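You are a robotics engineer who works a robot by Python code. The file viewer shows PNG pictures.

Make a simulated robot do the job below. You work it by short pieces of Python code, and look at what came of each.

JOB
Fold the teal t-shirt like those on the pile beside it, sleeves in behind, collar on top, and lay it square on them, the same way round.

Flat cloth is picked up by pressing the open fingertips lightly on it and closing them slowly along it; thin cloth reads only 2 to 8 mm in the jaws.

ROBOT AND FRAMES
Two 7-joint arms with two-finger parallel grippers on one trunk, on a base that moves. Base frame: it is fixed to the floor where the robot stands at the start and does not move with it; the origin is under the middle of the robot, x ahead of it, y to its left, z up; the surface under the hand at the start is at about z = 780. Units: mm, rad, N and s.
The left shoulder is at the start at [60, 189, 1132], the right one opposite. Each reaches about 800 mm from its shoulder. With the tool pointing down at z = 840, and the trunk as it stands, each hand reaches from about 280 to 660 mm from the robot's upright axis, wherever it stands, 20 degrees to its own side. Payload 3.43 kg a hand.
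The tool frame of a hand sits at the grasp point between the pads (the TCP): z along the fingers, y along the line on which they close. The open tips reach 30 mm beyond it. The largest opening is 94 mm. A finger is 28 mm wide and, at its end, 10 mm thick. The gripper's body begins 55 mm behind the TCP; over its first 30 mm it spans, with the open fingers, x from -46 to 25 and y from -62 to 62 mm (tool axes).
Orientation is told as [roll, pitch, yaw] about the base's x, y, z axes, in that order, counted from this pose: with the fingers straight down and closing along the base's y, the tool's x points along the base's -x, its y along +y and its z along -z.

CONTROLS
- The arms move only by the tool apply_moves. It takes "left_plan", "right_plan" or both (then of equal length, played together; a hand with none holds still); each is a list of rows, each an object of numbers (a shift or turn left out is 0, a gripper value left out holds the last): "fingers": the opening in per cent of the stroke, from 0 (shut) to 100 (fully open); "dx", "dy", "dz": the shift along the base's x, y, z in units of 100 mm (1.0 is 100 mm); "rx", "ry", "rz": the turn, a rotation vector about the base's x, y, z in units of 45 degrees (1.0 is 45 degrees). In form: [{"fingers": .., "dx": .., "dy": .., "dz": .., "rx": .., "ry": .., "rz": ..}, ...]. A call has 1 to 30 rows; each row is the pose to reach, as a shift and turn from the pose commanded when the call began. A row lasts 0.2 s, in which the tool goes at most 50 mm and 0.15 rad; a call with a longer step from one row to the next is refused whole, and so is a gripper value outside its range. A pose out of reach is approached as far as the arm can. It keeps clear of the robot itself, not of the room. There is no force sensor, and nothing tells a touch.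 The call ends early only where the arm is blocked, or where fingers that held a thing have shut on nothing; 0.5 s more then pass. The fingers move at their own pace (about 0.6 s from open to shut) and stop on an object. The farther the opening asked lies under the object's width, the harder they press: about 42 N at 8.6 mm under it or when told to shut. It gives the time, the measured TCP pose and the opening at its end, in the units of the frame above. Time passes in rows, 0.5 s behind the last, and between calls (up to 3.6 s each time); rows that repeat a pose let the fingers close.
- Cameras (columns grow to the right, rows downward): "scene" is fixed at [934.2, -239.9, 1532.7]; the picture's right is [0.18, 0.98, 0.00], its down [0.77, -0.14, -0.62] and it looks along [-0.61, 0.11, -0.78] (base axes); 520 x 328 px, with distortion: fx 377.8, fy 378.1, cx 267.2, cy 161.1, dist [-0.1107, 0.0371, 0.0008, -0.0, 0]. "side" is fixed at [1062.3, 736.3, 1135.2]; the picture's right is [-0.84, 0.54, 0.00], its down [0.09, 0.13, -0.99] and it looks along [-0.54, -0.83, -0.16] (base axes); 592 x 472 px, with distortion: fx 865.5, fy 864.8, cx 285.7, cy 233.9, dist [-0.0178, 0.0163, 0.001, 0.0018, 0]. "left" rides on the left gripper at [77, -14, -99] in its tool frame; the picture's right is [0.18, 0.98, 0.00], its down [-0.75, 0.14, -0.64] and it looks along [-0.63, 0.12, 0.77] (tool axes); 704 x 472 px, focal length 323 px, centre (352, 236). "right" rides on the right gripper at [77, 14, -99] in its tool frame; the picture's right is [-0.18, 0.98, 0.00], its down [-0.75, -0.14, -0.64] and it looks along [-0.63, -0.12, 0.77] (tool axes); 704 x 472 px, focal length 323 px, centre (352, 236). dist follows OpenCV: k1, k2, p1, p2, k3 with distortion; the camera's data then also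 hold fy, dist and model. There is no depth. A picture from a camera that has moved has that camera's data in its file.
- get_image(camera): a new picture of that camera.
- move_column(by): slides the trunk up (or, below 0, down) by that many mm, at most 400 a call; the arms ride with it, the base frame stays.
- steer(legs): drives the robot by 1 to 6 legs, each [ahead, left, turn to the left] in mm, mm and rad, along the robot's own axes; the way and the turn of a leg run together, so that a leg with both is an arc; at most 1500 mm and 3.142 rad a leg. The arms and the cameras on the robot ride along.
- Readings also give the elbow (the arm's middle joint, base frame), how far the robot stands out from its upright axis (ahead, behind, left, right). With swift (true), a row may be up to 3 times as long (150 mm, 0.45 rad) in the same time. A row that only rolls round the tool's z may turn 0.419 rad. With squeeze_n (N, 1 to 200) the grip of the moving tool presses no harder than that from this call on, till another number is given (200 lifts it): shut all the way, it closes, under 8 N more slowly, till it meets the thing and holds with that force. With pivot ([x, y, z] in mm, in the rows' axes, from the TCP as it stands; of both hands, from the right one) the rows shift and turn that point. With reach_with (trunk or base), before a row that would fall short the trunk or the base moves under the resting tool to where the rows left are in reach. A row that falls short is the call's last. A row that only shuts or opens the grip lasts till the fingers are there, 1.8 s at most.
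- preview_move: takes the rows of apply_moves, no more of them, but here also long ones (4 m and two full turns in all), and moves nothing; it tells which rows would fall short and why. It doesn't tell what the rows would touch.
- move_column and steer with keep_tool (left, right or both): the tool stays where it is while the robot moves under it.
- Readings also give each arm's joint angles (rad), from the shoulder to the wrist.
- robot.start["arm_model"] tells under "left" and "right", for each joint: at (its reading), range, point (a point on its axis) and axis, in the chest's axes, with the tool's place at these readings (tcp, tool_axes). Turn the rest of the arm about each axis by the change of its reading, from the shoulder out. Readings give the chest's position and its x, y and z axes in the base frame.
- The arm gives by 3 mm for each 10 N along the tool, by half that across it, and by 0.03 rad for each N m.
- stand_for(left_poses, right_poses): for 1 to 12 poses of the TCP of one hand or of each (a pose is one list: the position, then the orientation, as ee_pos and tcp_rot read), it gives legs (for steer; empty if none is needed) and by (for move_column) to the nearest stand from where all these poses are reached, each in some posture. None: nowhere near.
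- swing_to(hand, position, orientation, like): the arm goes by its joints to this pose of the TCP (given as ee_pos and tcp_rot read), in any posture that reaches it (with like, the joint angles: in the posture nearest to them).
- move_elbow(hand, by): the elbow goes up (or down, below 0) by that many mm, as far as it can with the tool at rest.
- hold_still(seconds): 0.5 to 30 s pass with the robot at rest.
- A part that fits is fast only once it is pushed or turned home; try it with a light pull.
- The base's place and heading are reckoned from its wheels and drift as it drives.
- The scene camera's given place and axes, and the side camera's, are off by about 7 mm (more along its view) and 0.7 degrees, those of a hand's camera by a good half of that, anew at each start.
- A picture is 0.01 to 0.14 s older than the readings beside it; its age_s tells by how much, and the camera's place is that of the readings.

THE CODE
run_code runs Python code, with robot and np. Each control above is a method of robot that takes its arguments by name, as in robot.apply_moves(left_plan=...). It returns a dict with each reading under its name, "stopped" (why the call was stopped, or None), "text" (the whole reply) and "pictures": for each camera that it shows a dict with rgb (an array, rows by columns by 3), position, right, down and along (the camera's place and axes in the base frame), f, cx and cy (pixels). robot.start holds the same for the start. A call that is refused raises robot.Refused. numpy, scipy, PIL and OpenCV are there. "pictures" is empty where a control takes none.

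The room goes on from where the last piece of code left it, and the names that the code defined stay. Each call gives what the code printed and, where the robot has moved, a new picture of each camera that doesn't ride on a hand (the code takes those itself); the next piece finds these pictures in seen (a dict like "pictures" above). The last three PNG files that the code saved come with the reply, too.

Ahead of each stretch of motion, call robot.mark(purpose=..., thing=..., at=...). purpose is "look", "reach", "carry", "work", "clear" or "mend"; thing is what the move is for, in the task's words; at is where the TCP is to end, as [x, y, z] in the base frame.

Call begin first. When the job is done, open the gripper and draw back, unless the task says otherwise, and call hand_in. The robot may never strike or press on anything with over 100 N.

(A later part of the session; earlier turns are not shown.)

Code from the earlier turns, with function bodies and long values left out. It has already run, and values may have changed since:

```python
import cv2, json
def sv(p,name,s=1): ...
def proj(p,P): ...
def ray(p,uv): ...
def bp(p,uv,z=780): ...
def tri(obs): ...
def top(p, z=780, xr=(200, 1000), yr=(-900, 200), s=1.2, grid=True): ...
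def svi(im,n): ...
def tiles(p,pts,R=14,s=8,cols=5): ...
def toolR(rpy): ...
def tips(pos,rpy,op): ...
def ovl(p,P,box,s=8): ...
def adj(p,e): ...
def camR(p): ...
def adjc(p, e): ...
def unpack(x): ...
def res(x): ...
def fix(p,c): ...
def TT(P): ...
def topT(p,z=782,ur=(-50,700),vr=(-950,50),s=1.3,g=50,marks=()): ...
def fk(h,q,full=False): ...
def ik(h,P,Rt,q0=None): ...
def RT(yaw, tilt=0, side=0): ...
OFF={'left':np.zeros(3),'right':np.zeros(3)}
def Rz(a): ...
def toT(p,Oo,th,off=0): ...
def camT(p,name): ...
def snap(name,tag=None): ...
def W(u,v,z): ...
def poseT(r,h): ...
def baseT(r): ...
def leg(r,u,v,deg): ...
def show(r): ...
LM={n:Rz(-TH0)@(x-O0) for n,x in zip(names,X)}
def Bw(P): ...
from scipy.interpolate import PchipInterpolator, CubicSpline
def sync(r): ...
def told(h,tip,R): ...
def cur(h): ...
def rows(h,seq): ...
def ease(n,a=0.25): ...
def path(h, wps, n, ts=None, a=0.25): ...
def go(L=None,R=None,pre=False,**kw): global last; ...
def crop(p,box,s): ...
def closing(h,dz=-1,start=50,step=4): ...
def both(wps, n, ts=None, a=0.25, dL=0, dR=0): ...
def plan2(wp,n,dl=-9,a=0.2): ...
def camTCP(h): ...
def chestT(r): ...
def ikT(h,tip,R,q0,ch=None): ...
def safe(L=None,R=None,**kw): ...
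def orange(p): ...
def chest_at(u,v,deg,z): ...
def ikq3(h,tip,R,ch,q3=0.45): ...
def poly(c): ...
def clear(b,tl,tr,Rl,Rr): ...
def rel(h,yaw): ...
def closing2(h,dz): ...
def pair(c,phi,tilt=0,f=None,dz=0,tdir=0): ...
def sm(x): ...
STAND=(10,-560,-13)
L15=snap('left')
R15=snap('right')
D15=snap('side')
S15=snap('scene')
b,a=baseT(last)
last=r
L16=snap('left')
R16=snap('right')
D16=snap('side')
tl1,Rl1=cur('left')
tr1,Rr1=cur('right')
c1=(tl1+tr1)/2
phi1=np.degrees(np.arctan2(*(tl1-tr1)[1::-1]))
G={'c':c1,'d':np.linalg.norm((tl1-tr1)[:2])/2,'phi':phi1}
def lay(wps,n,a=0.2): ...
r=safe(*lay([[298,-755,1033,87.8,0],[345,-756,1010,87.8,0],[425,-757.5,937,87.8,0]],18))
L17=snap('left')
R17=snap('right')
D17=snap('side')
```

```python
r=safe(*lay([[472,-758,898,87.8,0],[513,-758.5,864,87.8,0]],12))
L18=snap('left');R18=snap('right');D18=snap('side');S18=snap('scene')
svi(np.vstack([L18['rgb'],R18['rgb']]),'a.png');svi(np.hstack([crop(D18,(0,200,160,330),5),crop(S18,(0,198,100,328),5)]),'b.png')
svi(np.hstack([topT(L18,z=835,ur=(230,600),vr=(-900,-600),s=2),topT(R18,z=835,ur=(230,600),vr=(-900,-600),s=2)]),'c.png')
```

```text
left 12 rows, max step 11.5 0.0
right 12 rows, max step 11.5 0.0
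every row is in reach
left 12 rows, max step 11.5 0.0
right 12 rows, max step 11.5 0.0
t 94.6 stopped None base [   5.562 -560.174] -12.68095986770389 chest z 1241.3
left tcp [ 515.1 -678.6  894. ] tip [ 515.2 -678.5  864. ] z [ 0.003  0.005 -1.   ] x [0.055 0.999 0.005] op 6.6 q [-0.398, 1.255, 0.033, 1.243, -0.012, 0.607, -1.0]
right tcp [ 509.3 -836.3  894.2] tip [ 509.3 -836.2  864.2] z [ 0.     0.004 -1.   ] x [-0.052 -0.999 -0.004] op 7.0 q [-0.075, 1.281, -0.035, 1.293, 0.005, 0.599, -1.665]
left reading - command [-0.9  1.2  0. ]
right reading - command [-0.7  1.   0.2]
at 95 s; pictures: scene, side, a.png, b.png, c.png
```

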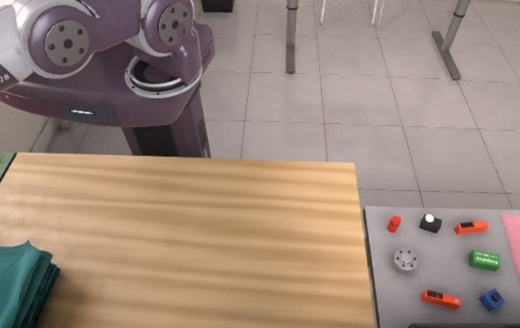

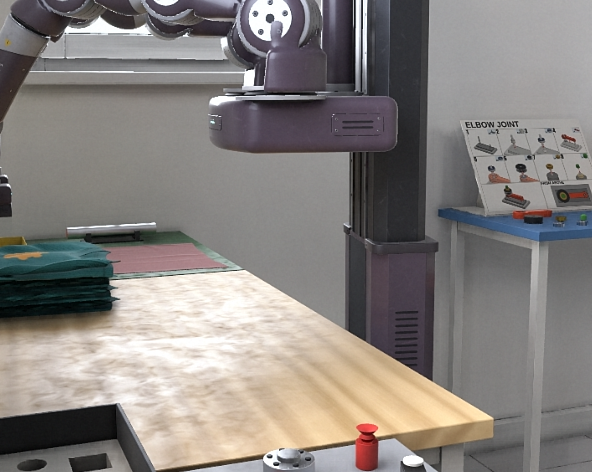

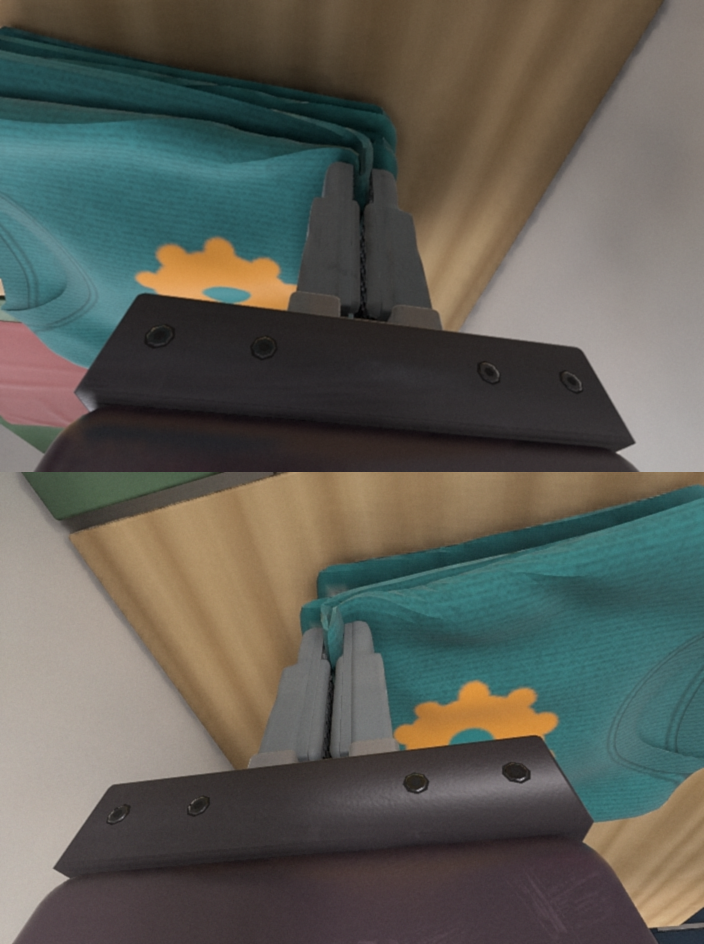

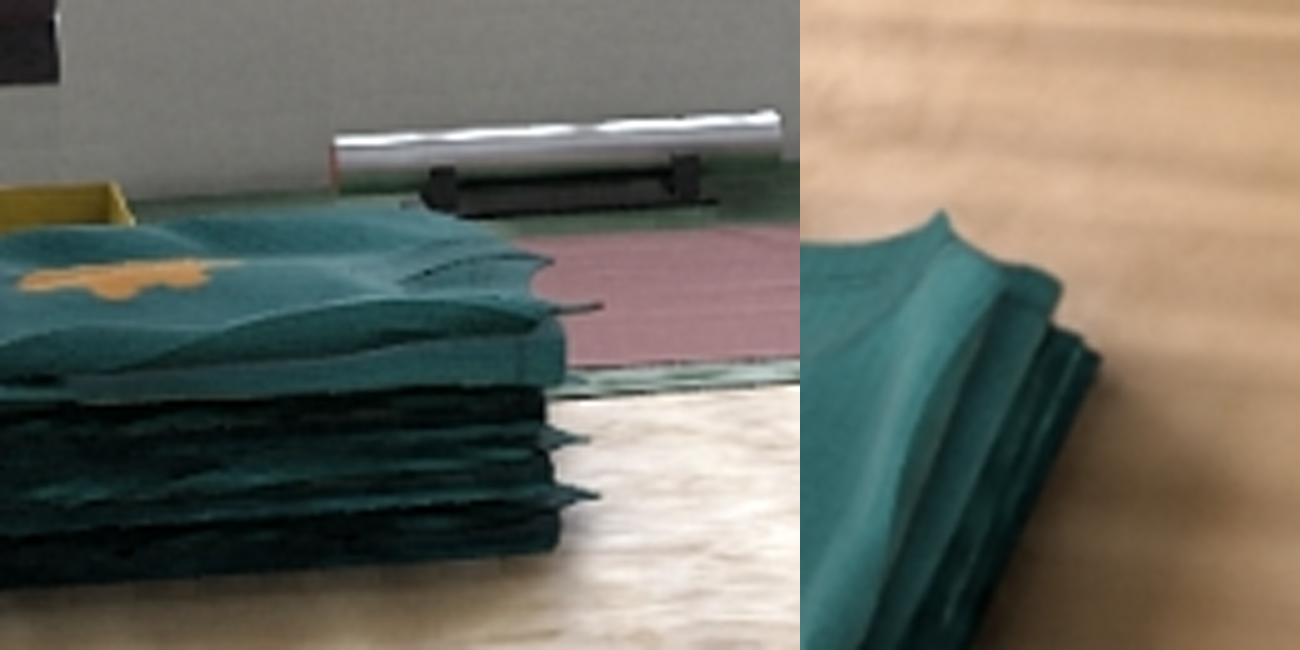

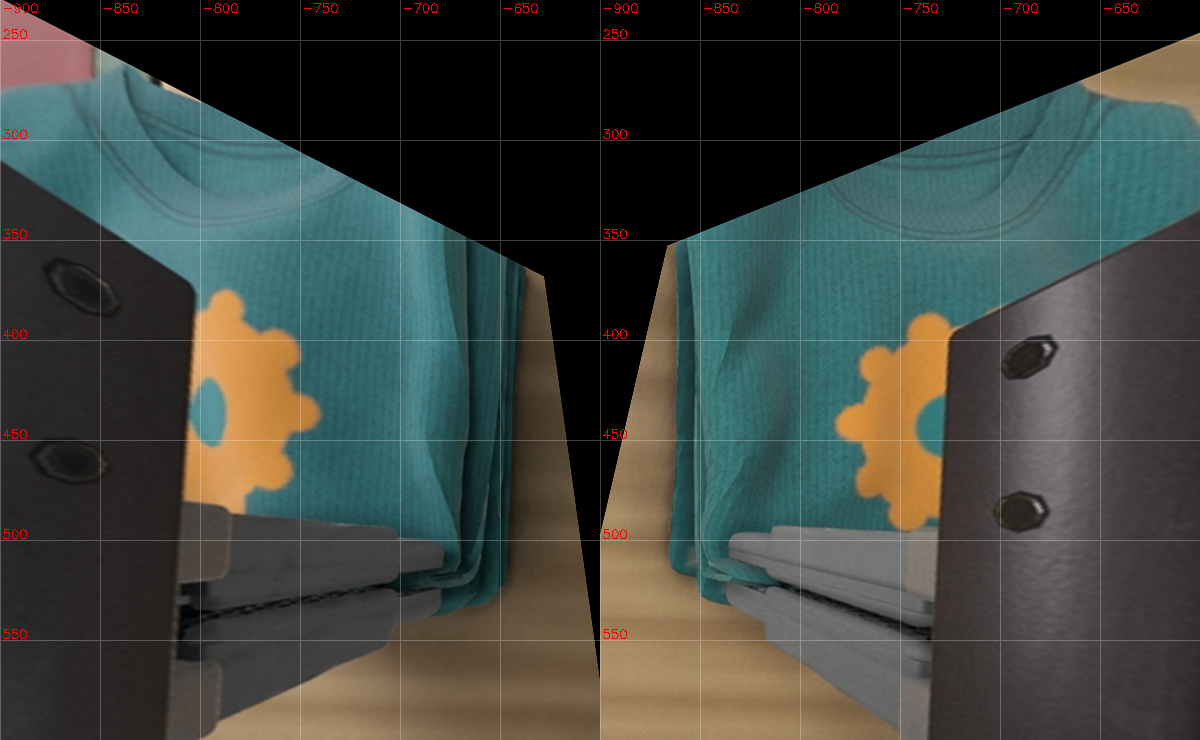

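```python
print('colL',tri([(S18,(28.2,239.8)),(D18,(120.3,260.7))]),'pile',LM['pcolL'])
print('hemL',tri([(S18,(51.5,254.5)),(D18,(112.5,267))]))
print('gear',tri([(L18,(228,295)),(R18,(473,268))]))
print('colR',tri([(L18,(3,307)),(D18,(110.5,251.7))]),'pile',LM['pcolR'])
svi(np.hstack([topT(L18,z=855,ur=(230,600),vr=(-900,-600),s=2),topT(R18,z=855,ur=(230,600),vr=(-900,-600),s=2)]),'c.png')
```

```text
colL (array([ 289.969, -692.774,  856.992]), [array([-0.1,  0.3]), array([ 0.4, -0.2])]) pile [ 298.517 -697.183  830.974]
hemL (array([ 316.089, -630.416,  858.219]), [array([ 0.2, -0.9]), array([-1. ,  0.5])])
gear (array([ 448.983, -760.993,  862.857]), [array([ 0.3, -0. ]), array([ 0.3, -0. ])])
colR (array([ 288.786, -810.546,  851.844]), [array([-1.9,  1.1]), array([-0.2,  0.5])]) pile [ 293.118 -808.361  829.12 ]
at 95 s; pictures: c.png
```

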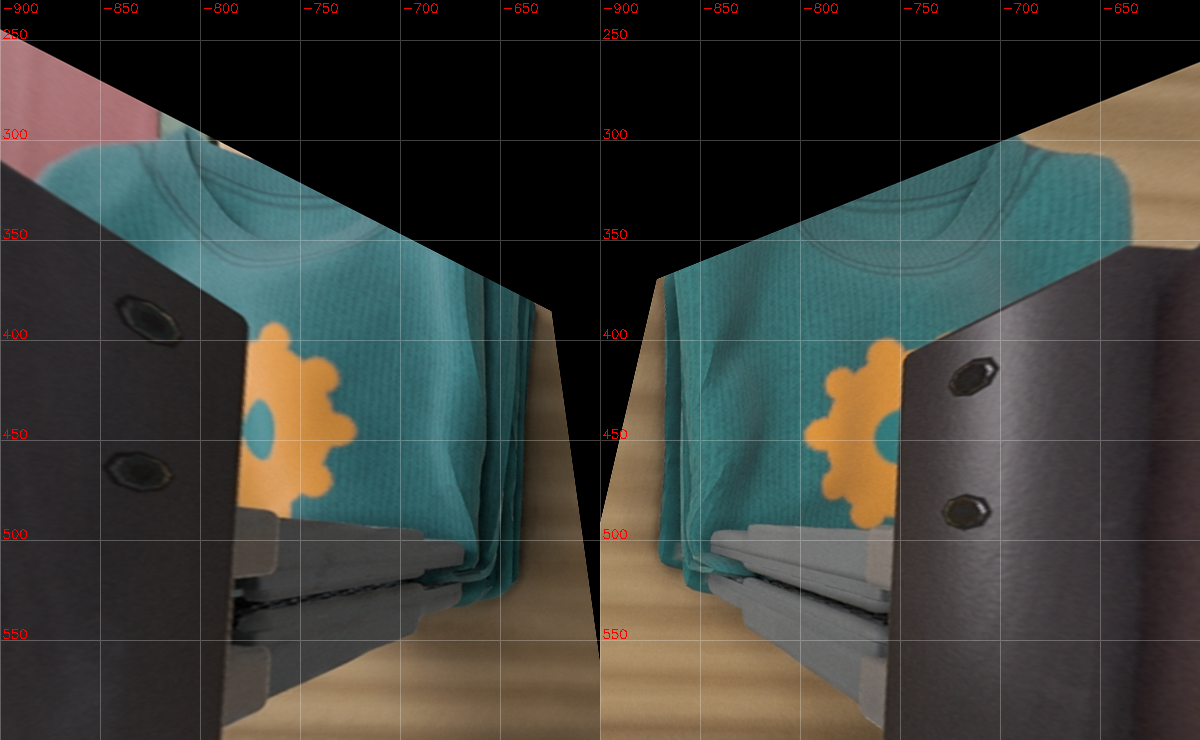

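```python
S=[pair([u,-758.8,z],87.8,0,f) for u,z,f in[(514.5,861,None),(516.5,856,None),(518,852,None),(518.5,850,None),(523,850,20),(529,851,32),(533,852,40)]]
r=safe([s[0] for s in S],[s[1] for s in S])
L19=snap('left');R19=snap('right');D19=snap('side');S19=snap('scene')
svi(np.vstack([L19['rgb'],R19['rgb']]),'a.png');svi(np.hstack([crop(D19,(0,200,160,330),5),crop(S19,(0,198,100,328),5)]),'b.png')
svi(np.vstack([crop(L19,(200,60,480,260),3),crop(R19,(220,60,500,260),3)]),'c.png')
```

```text
left 7 rows, max step 6.1 0
right 7 rows, max step 6.1 0
every row is in reach
left 7 rows, max step 6.1 0
right 7 rows, max step 6.1 0
t 97.5 stopped None base [   5.562 -560.174] -12.68095986770389 chest z 1241.3
left tcp [ 535.1 -678.6  881.7] tip [ 535.1 -678.5  851.7] z [ 0.     0.005 -1.   ] x [0.055 0.999 0.005] op 40.6 q [-0.374, 1.353, -0.002, 1.114, -0.007, 0.677, -1.028]
right tcp [ 529.5 -836.5  882.6] tip [ 529.3 -836.5  852.6] z [-0.004  0.    -1.   ] x [-0.054 -0.999 -0.   ] op 40.2 q [-0.082, 1.386, -0.072, 1.141, -0.002, 0.686, -1.651]
left reading - command [-0.8  1.5 -0.3]
right reading - command [-0.5  1.1  0.6]
at 98 s; pictures: scene, side, a.png, b.png, c.png
```

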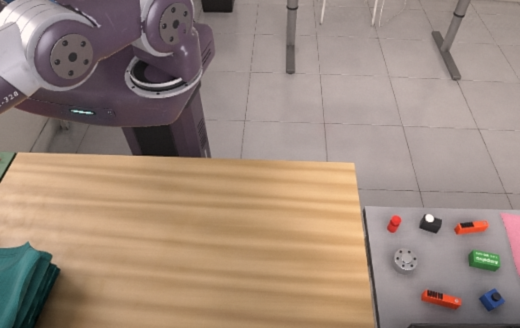

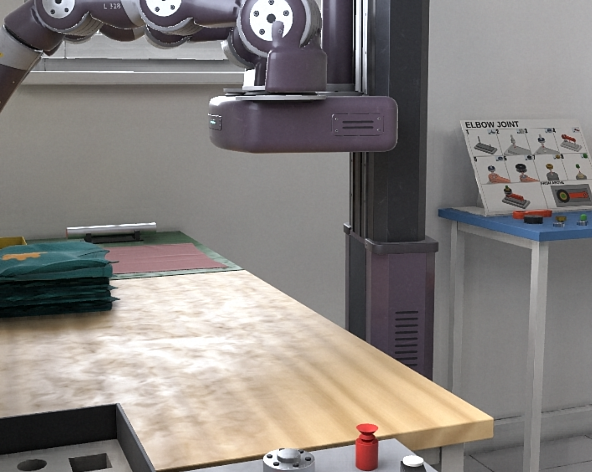

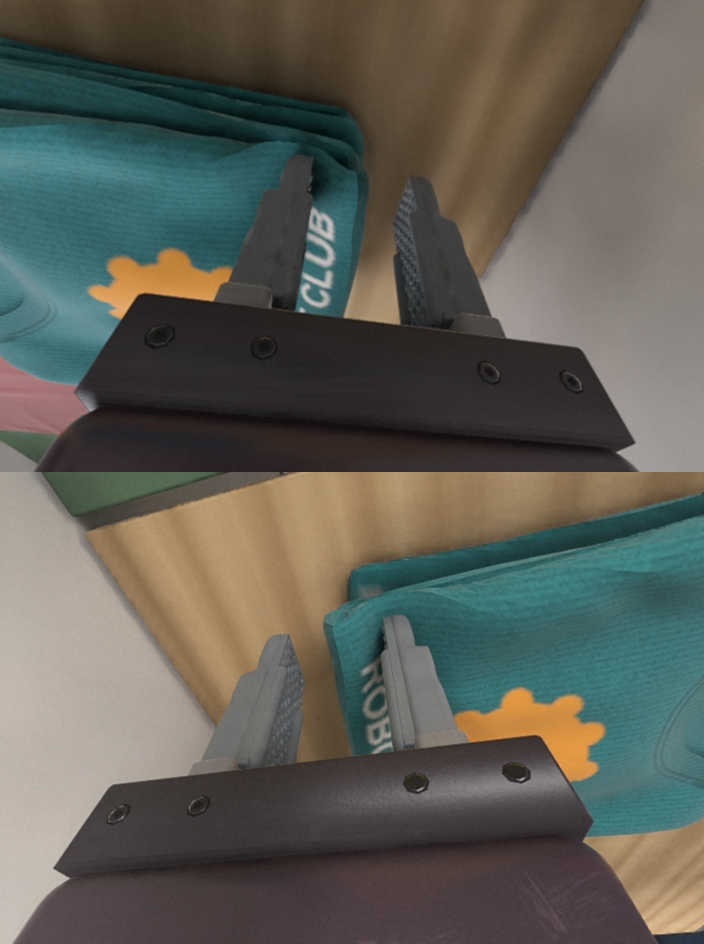

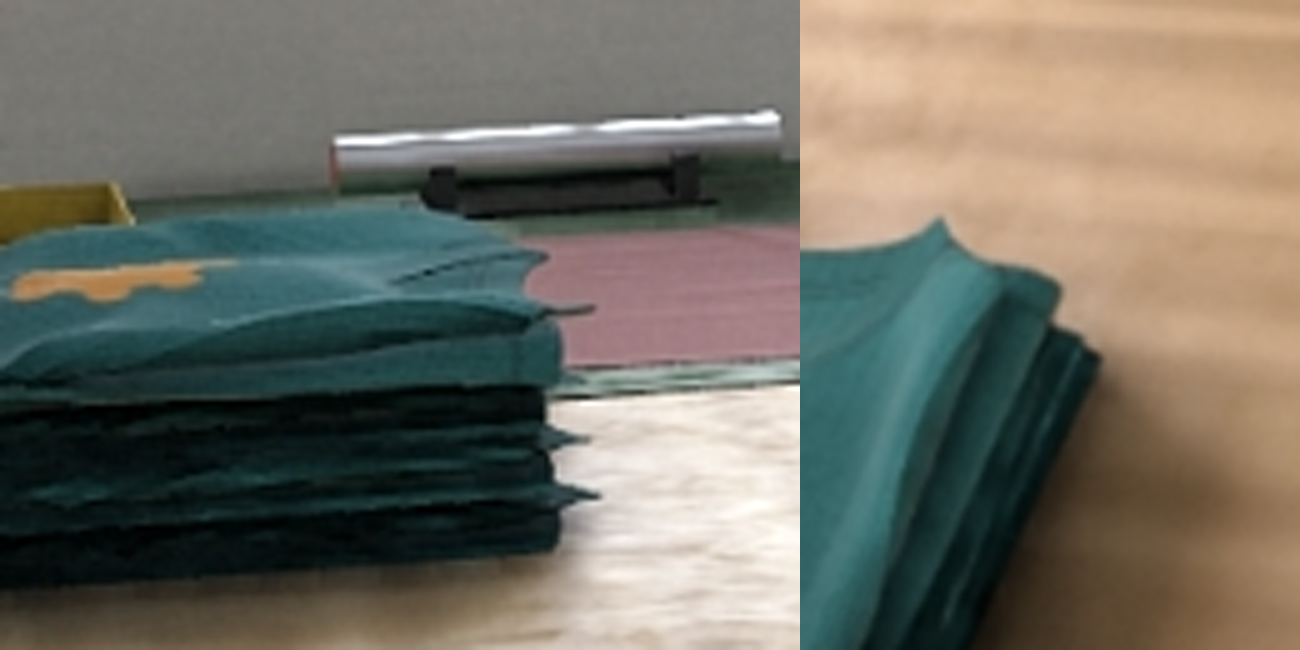

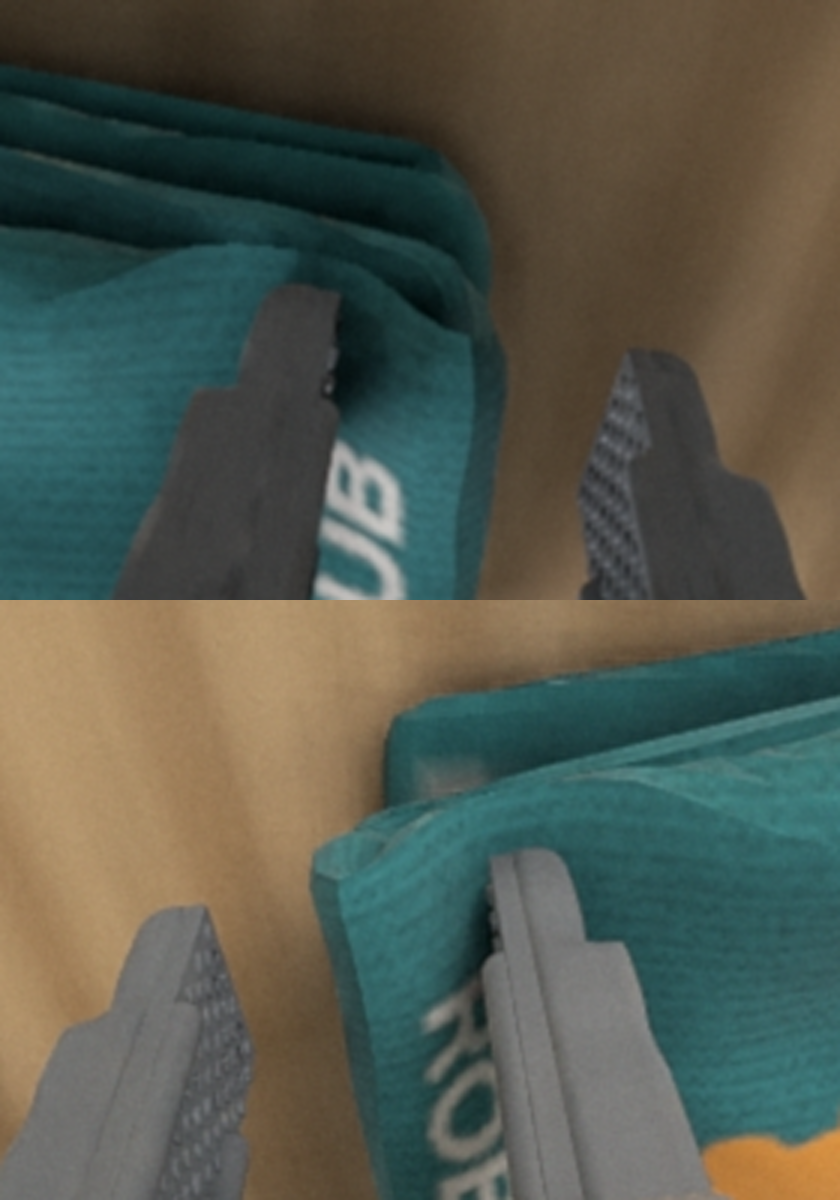

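```python
robot.mark(purpose='clear',thing='teal t-shirt on the pile',at=Bw([403,-655,1060]))
PL=path('left',[([534,-679,885],None,55),([490,-670,970],None,85),([403,-655,1030],None,94)],13,ts=[0.16,0.58,1])
PR=path('right',[([528,-837,885],None,55),([484,-843,970],None,85),([395,-850,1030],None,94)],13,ts=[0.16,0.58,1])
r=safe(PL,PR)
L20=snap('left');R20=snap('right');D20=snap('side');S20=snap('scene')
svi(np.vstack([L20['rgb'],R20['rgb']]),'a.png');svi(np.hstack([crop(D20,(0,200,160,330),5),crop(S20,(0,198,100,328),5)]),'b.png')
svi(np.hstack([topT(L20,z=852,ur=(230,600),vr=(-900,-600),s=2.2),topT(R20,z=852,ur=(230,600),vr=(-900,-600),s=2.2)]),'c.png')
```

```text
left 13 rows, max step 25.2 0.0
right 13 rows, max step 25.5 0.0
every row is in reach
left 13 rows, max step 25.2 0.0
right 13 rows, max step 25.5 0.0
t 100.6 stopped None base [   5.562 -560.174] -12.68095986770389 chest z 1245.7
left tcp [ 402.2 -654.1 1060.1] tip [ 402.3 -653.9 1030.1] z [ 0.     0.005 -1.   ] x [0.055 0.999 0.005] op 93.6 q [-0.511, 0.592, 0.126, 1.855, -0.009, 0.571, -0.888]
right tcp [ 394.8 -849.1 1060.1] tip [ 394.8 -849.1 1030.1] z [ 0.     0.002 -1.   ] x [-0.054 -0.999 -0.002] op 93.2 q [-0.002, 0.607, 0.056, 1.934, 0.002, 0.543, -1.735]
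left reading - command [-0.7  1.1  0.1]
right reading - command [-0.2  0.9  0.1]
at 101 s; pictures: scene, side, a.png, b.png, c.png
```

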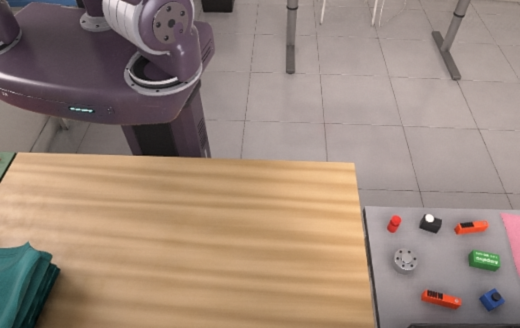

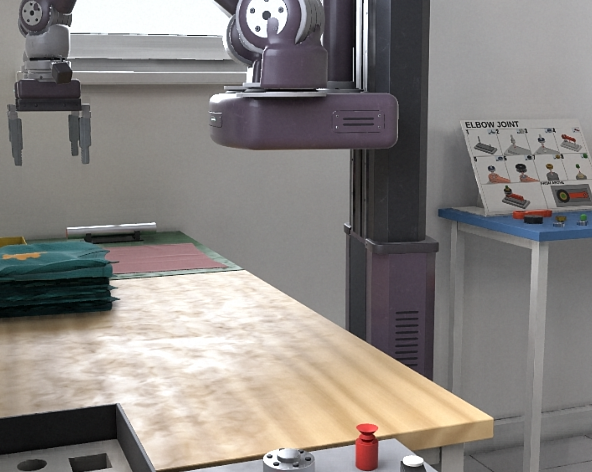

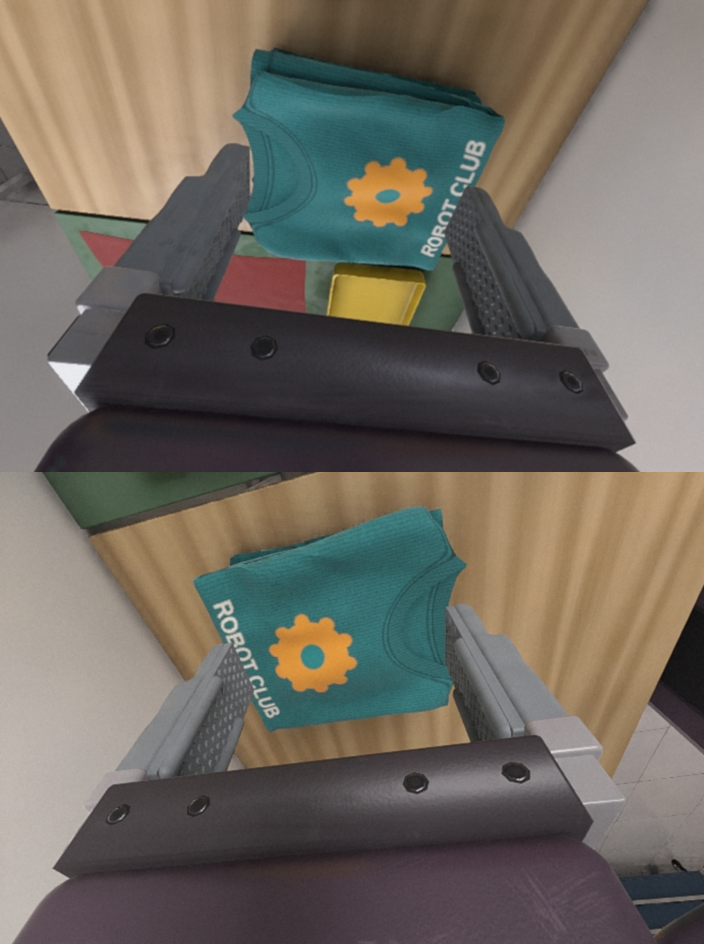

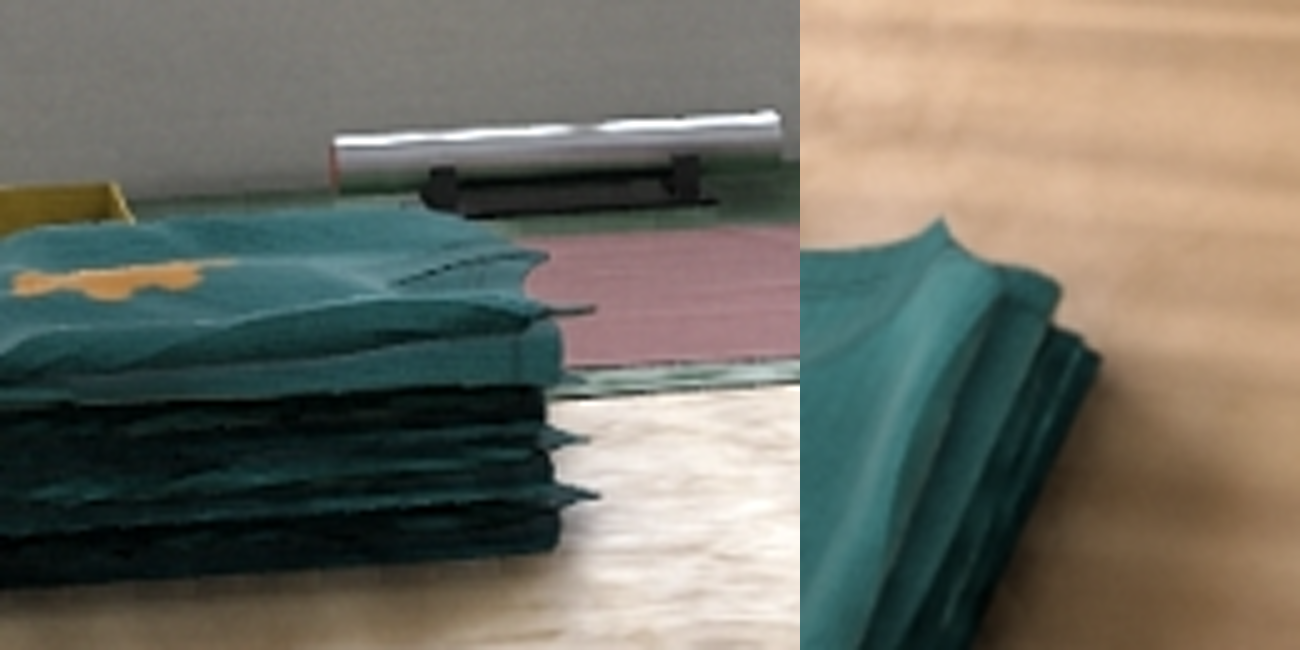

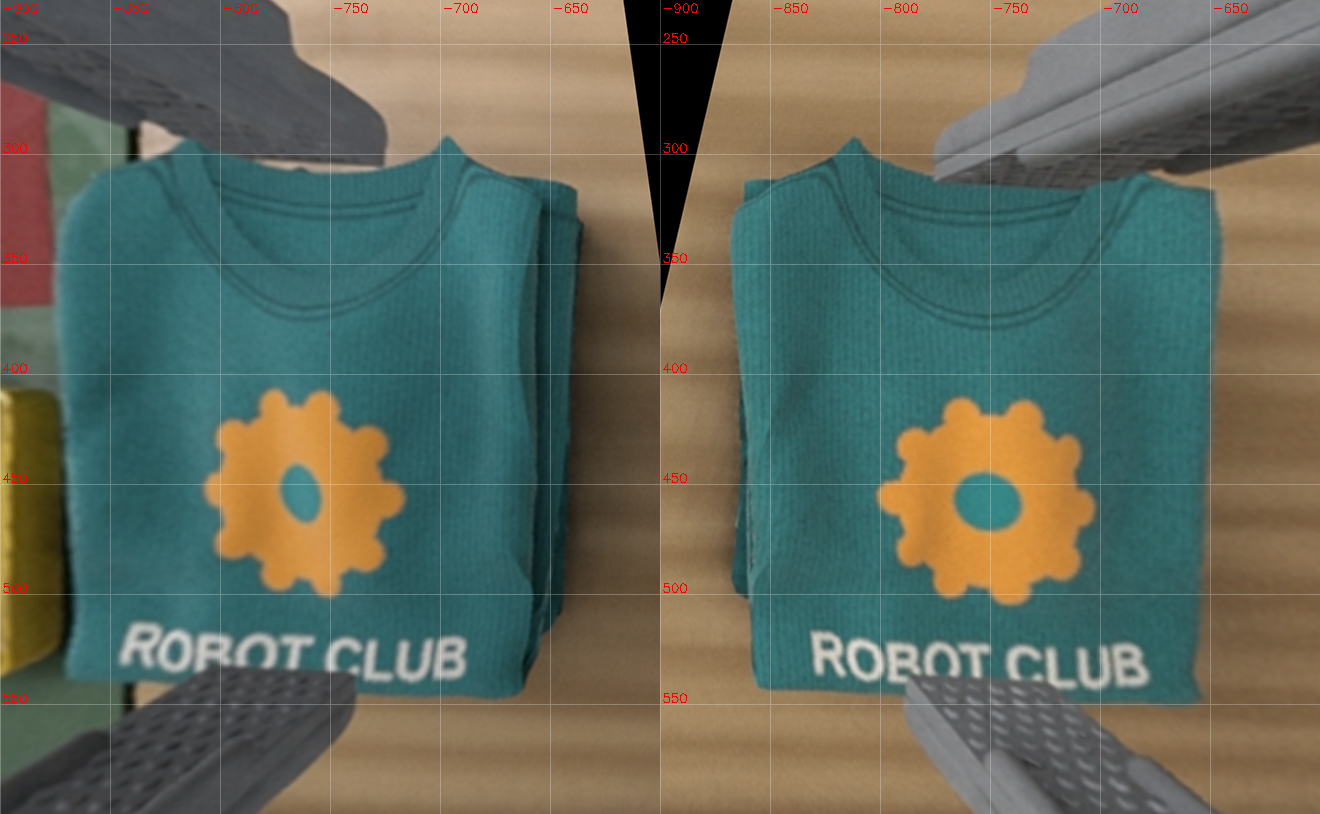

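```python
for n,ob in dict(gear=[(L20,(387,196)),(R20,(313,184))],colR=[(R20,(466,93)),(D20,(110,251))],colL=[(L20,(233,116)),(S20,(28,241.3)),(D20,(119,261.7))],farR=[(R20,(194,107)),(L20,(433,269))],farL=[(R20,(272,258)),(L20,(503,119))],hemL=[(L20,(255,52)),(S20,(52,255)),(D20,(112,266))]).items(): print(n,*tri(ob))
from scipy.ndimage import gaussian_filter as gf
def raw(p,z):
    vs=np.arange(-880,-630,0.5);us=np.arange(280,560,0.5);Vv,Uu=np.meshgrid(vs,us)
    uv=proj(p,W(Uu,Vv,np.full_like(Uu,z))).astype(np.float32)
    return cv2.remap(p['rgb'].astype(np.float32).mean(2),uv[...,0],uv[...,1],cv2.INTER_CUBIC)
zs=np.arange(835,885,1.);sc=[]
for z in zs:
    A_,B_=[np.log(raw(p,z).clip(1)) for p in(L20,R20)];A_=gf(A_,1.5)-gf(A_,8);B_=gf(B_,1.5)-gf(B_,8)
    sc.append(gf(A_*B_,12)/np.sqrt(gf(A_*A_,12)*gf(B_*B_,12)+1e-9))
sc=np.array(sc);Hm=np.where(sc.max(0)>0.6,zs[sc.argmax(0)],0)
print(Hm[40:540:40,40:480:40].astype(int))
svi(crop(D20,(0,225,140,325),9),'a.png')
```

```text
gear [ 452.876 -757.635  862.161] [array([1. , 0.3]), array([ 1. , -0.3])]
colR [ 290.798 -811.525  853.503] [array([ 2.1, -0.1]), array([-0.9,  0.4])]
colL [ 292.37  -695.173  854.478] [array([-1.3, -1.4]), array([-0.9,  0.4]), array([0.2, 0.1])]
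farR [ 534.254 -858.552  862.001] [array([ 0.6, -0.2]), array([0.4, 0.2])]
farL [ 540.329 -662.518  858.881] [array([-0.2,  0.1]), array([-0.3, -0.1])]
hemL [ 316.257 -635.442  857.112] [array([-1.3, -5.7]), array([-2.4, -1.2]), array([-1. ,  1.6])]
[[  0   0   0   0   0   0   0   0   0   0   0]
 [  0   0 854   0   0   0   0   0   0   0   0]
 [  0   0   0 851   0   0   0   0 855   0   0]
 [  0   0   0 851 849   0   0   0   0   0   0]
 [  0   0   0   0   0   0   0   0   0   0   0]
 [  0 864   0   0   0   0   0   0   0   0   0]
 [862   0   0   0   0   0 868   0   0   0   0]
 [861   0   0   0 860   0 866 866   0   0 852]
 [860   0   0   0 857   0 867   0   0   0   0]
 [859   0   0 860   0   0   0 866   0   0   0]
 [  0   0   0   0   0 837   0   0   0   0   0]
 [  0   0 848   0   0   0   0 860   0   0 852]
 [  0   0   0   0   0   0   0   0 876   0   0]]
at 101 s; pictures: a.png
```

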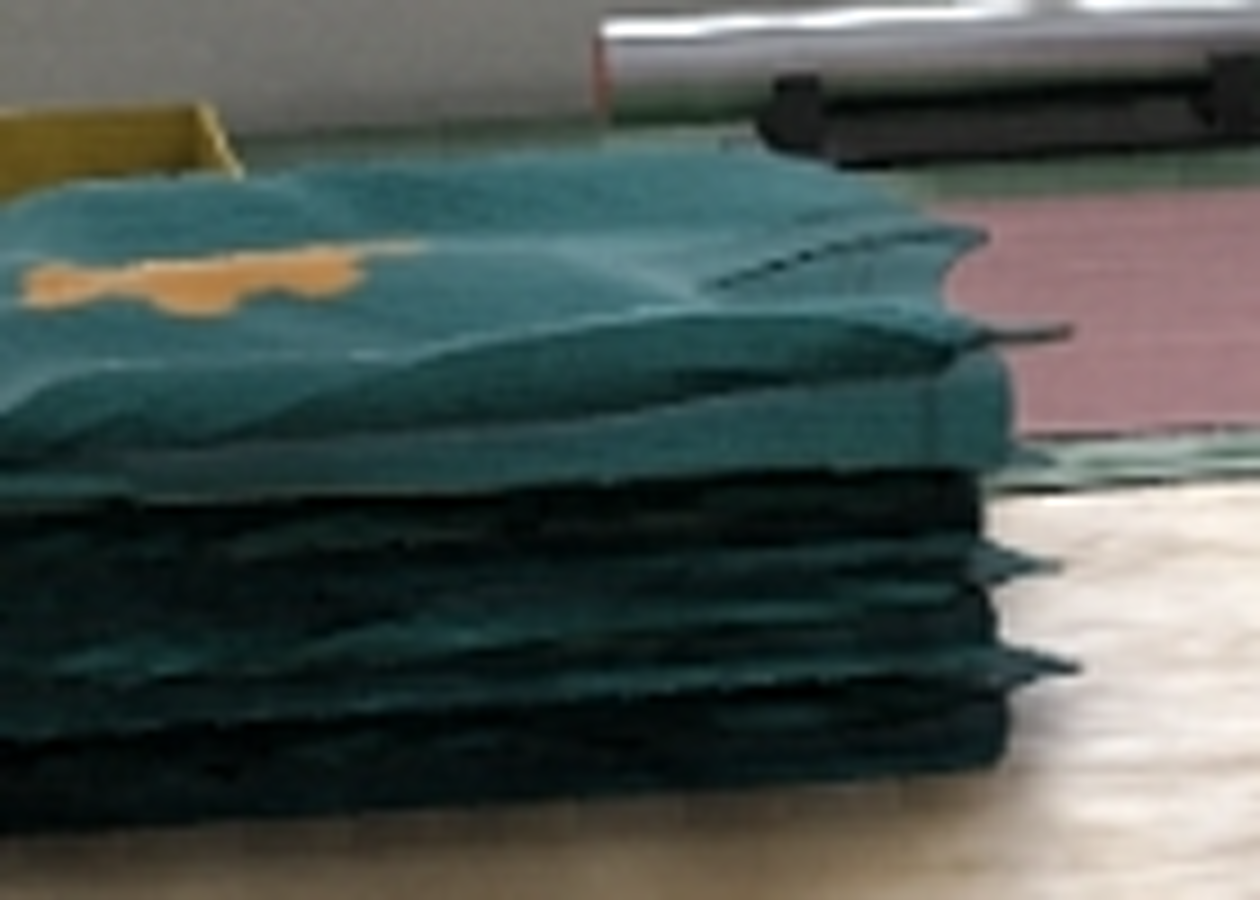

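Request:
hand_in()

```text
Handed in.
```

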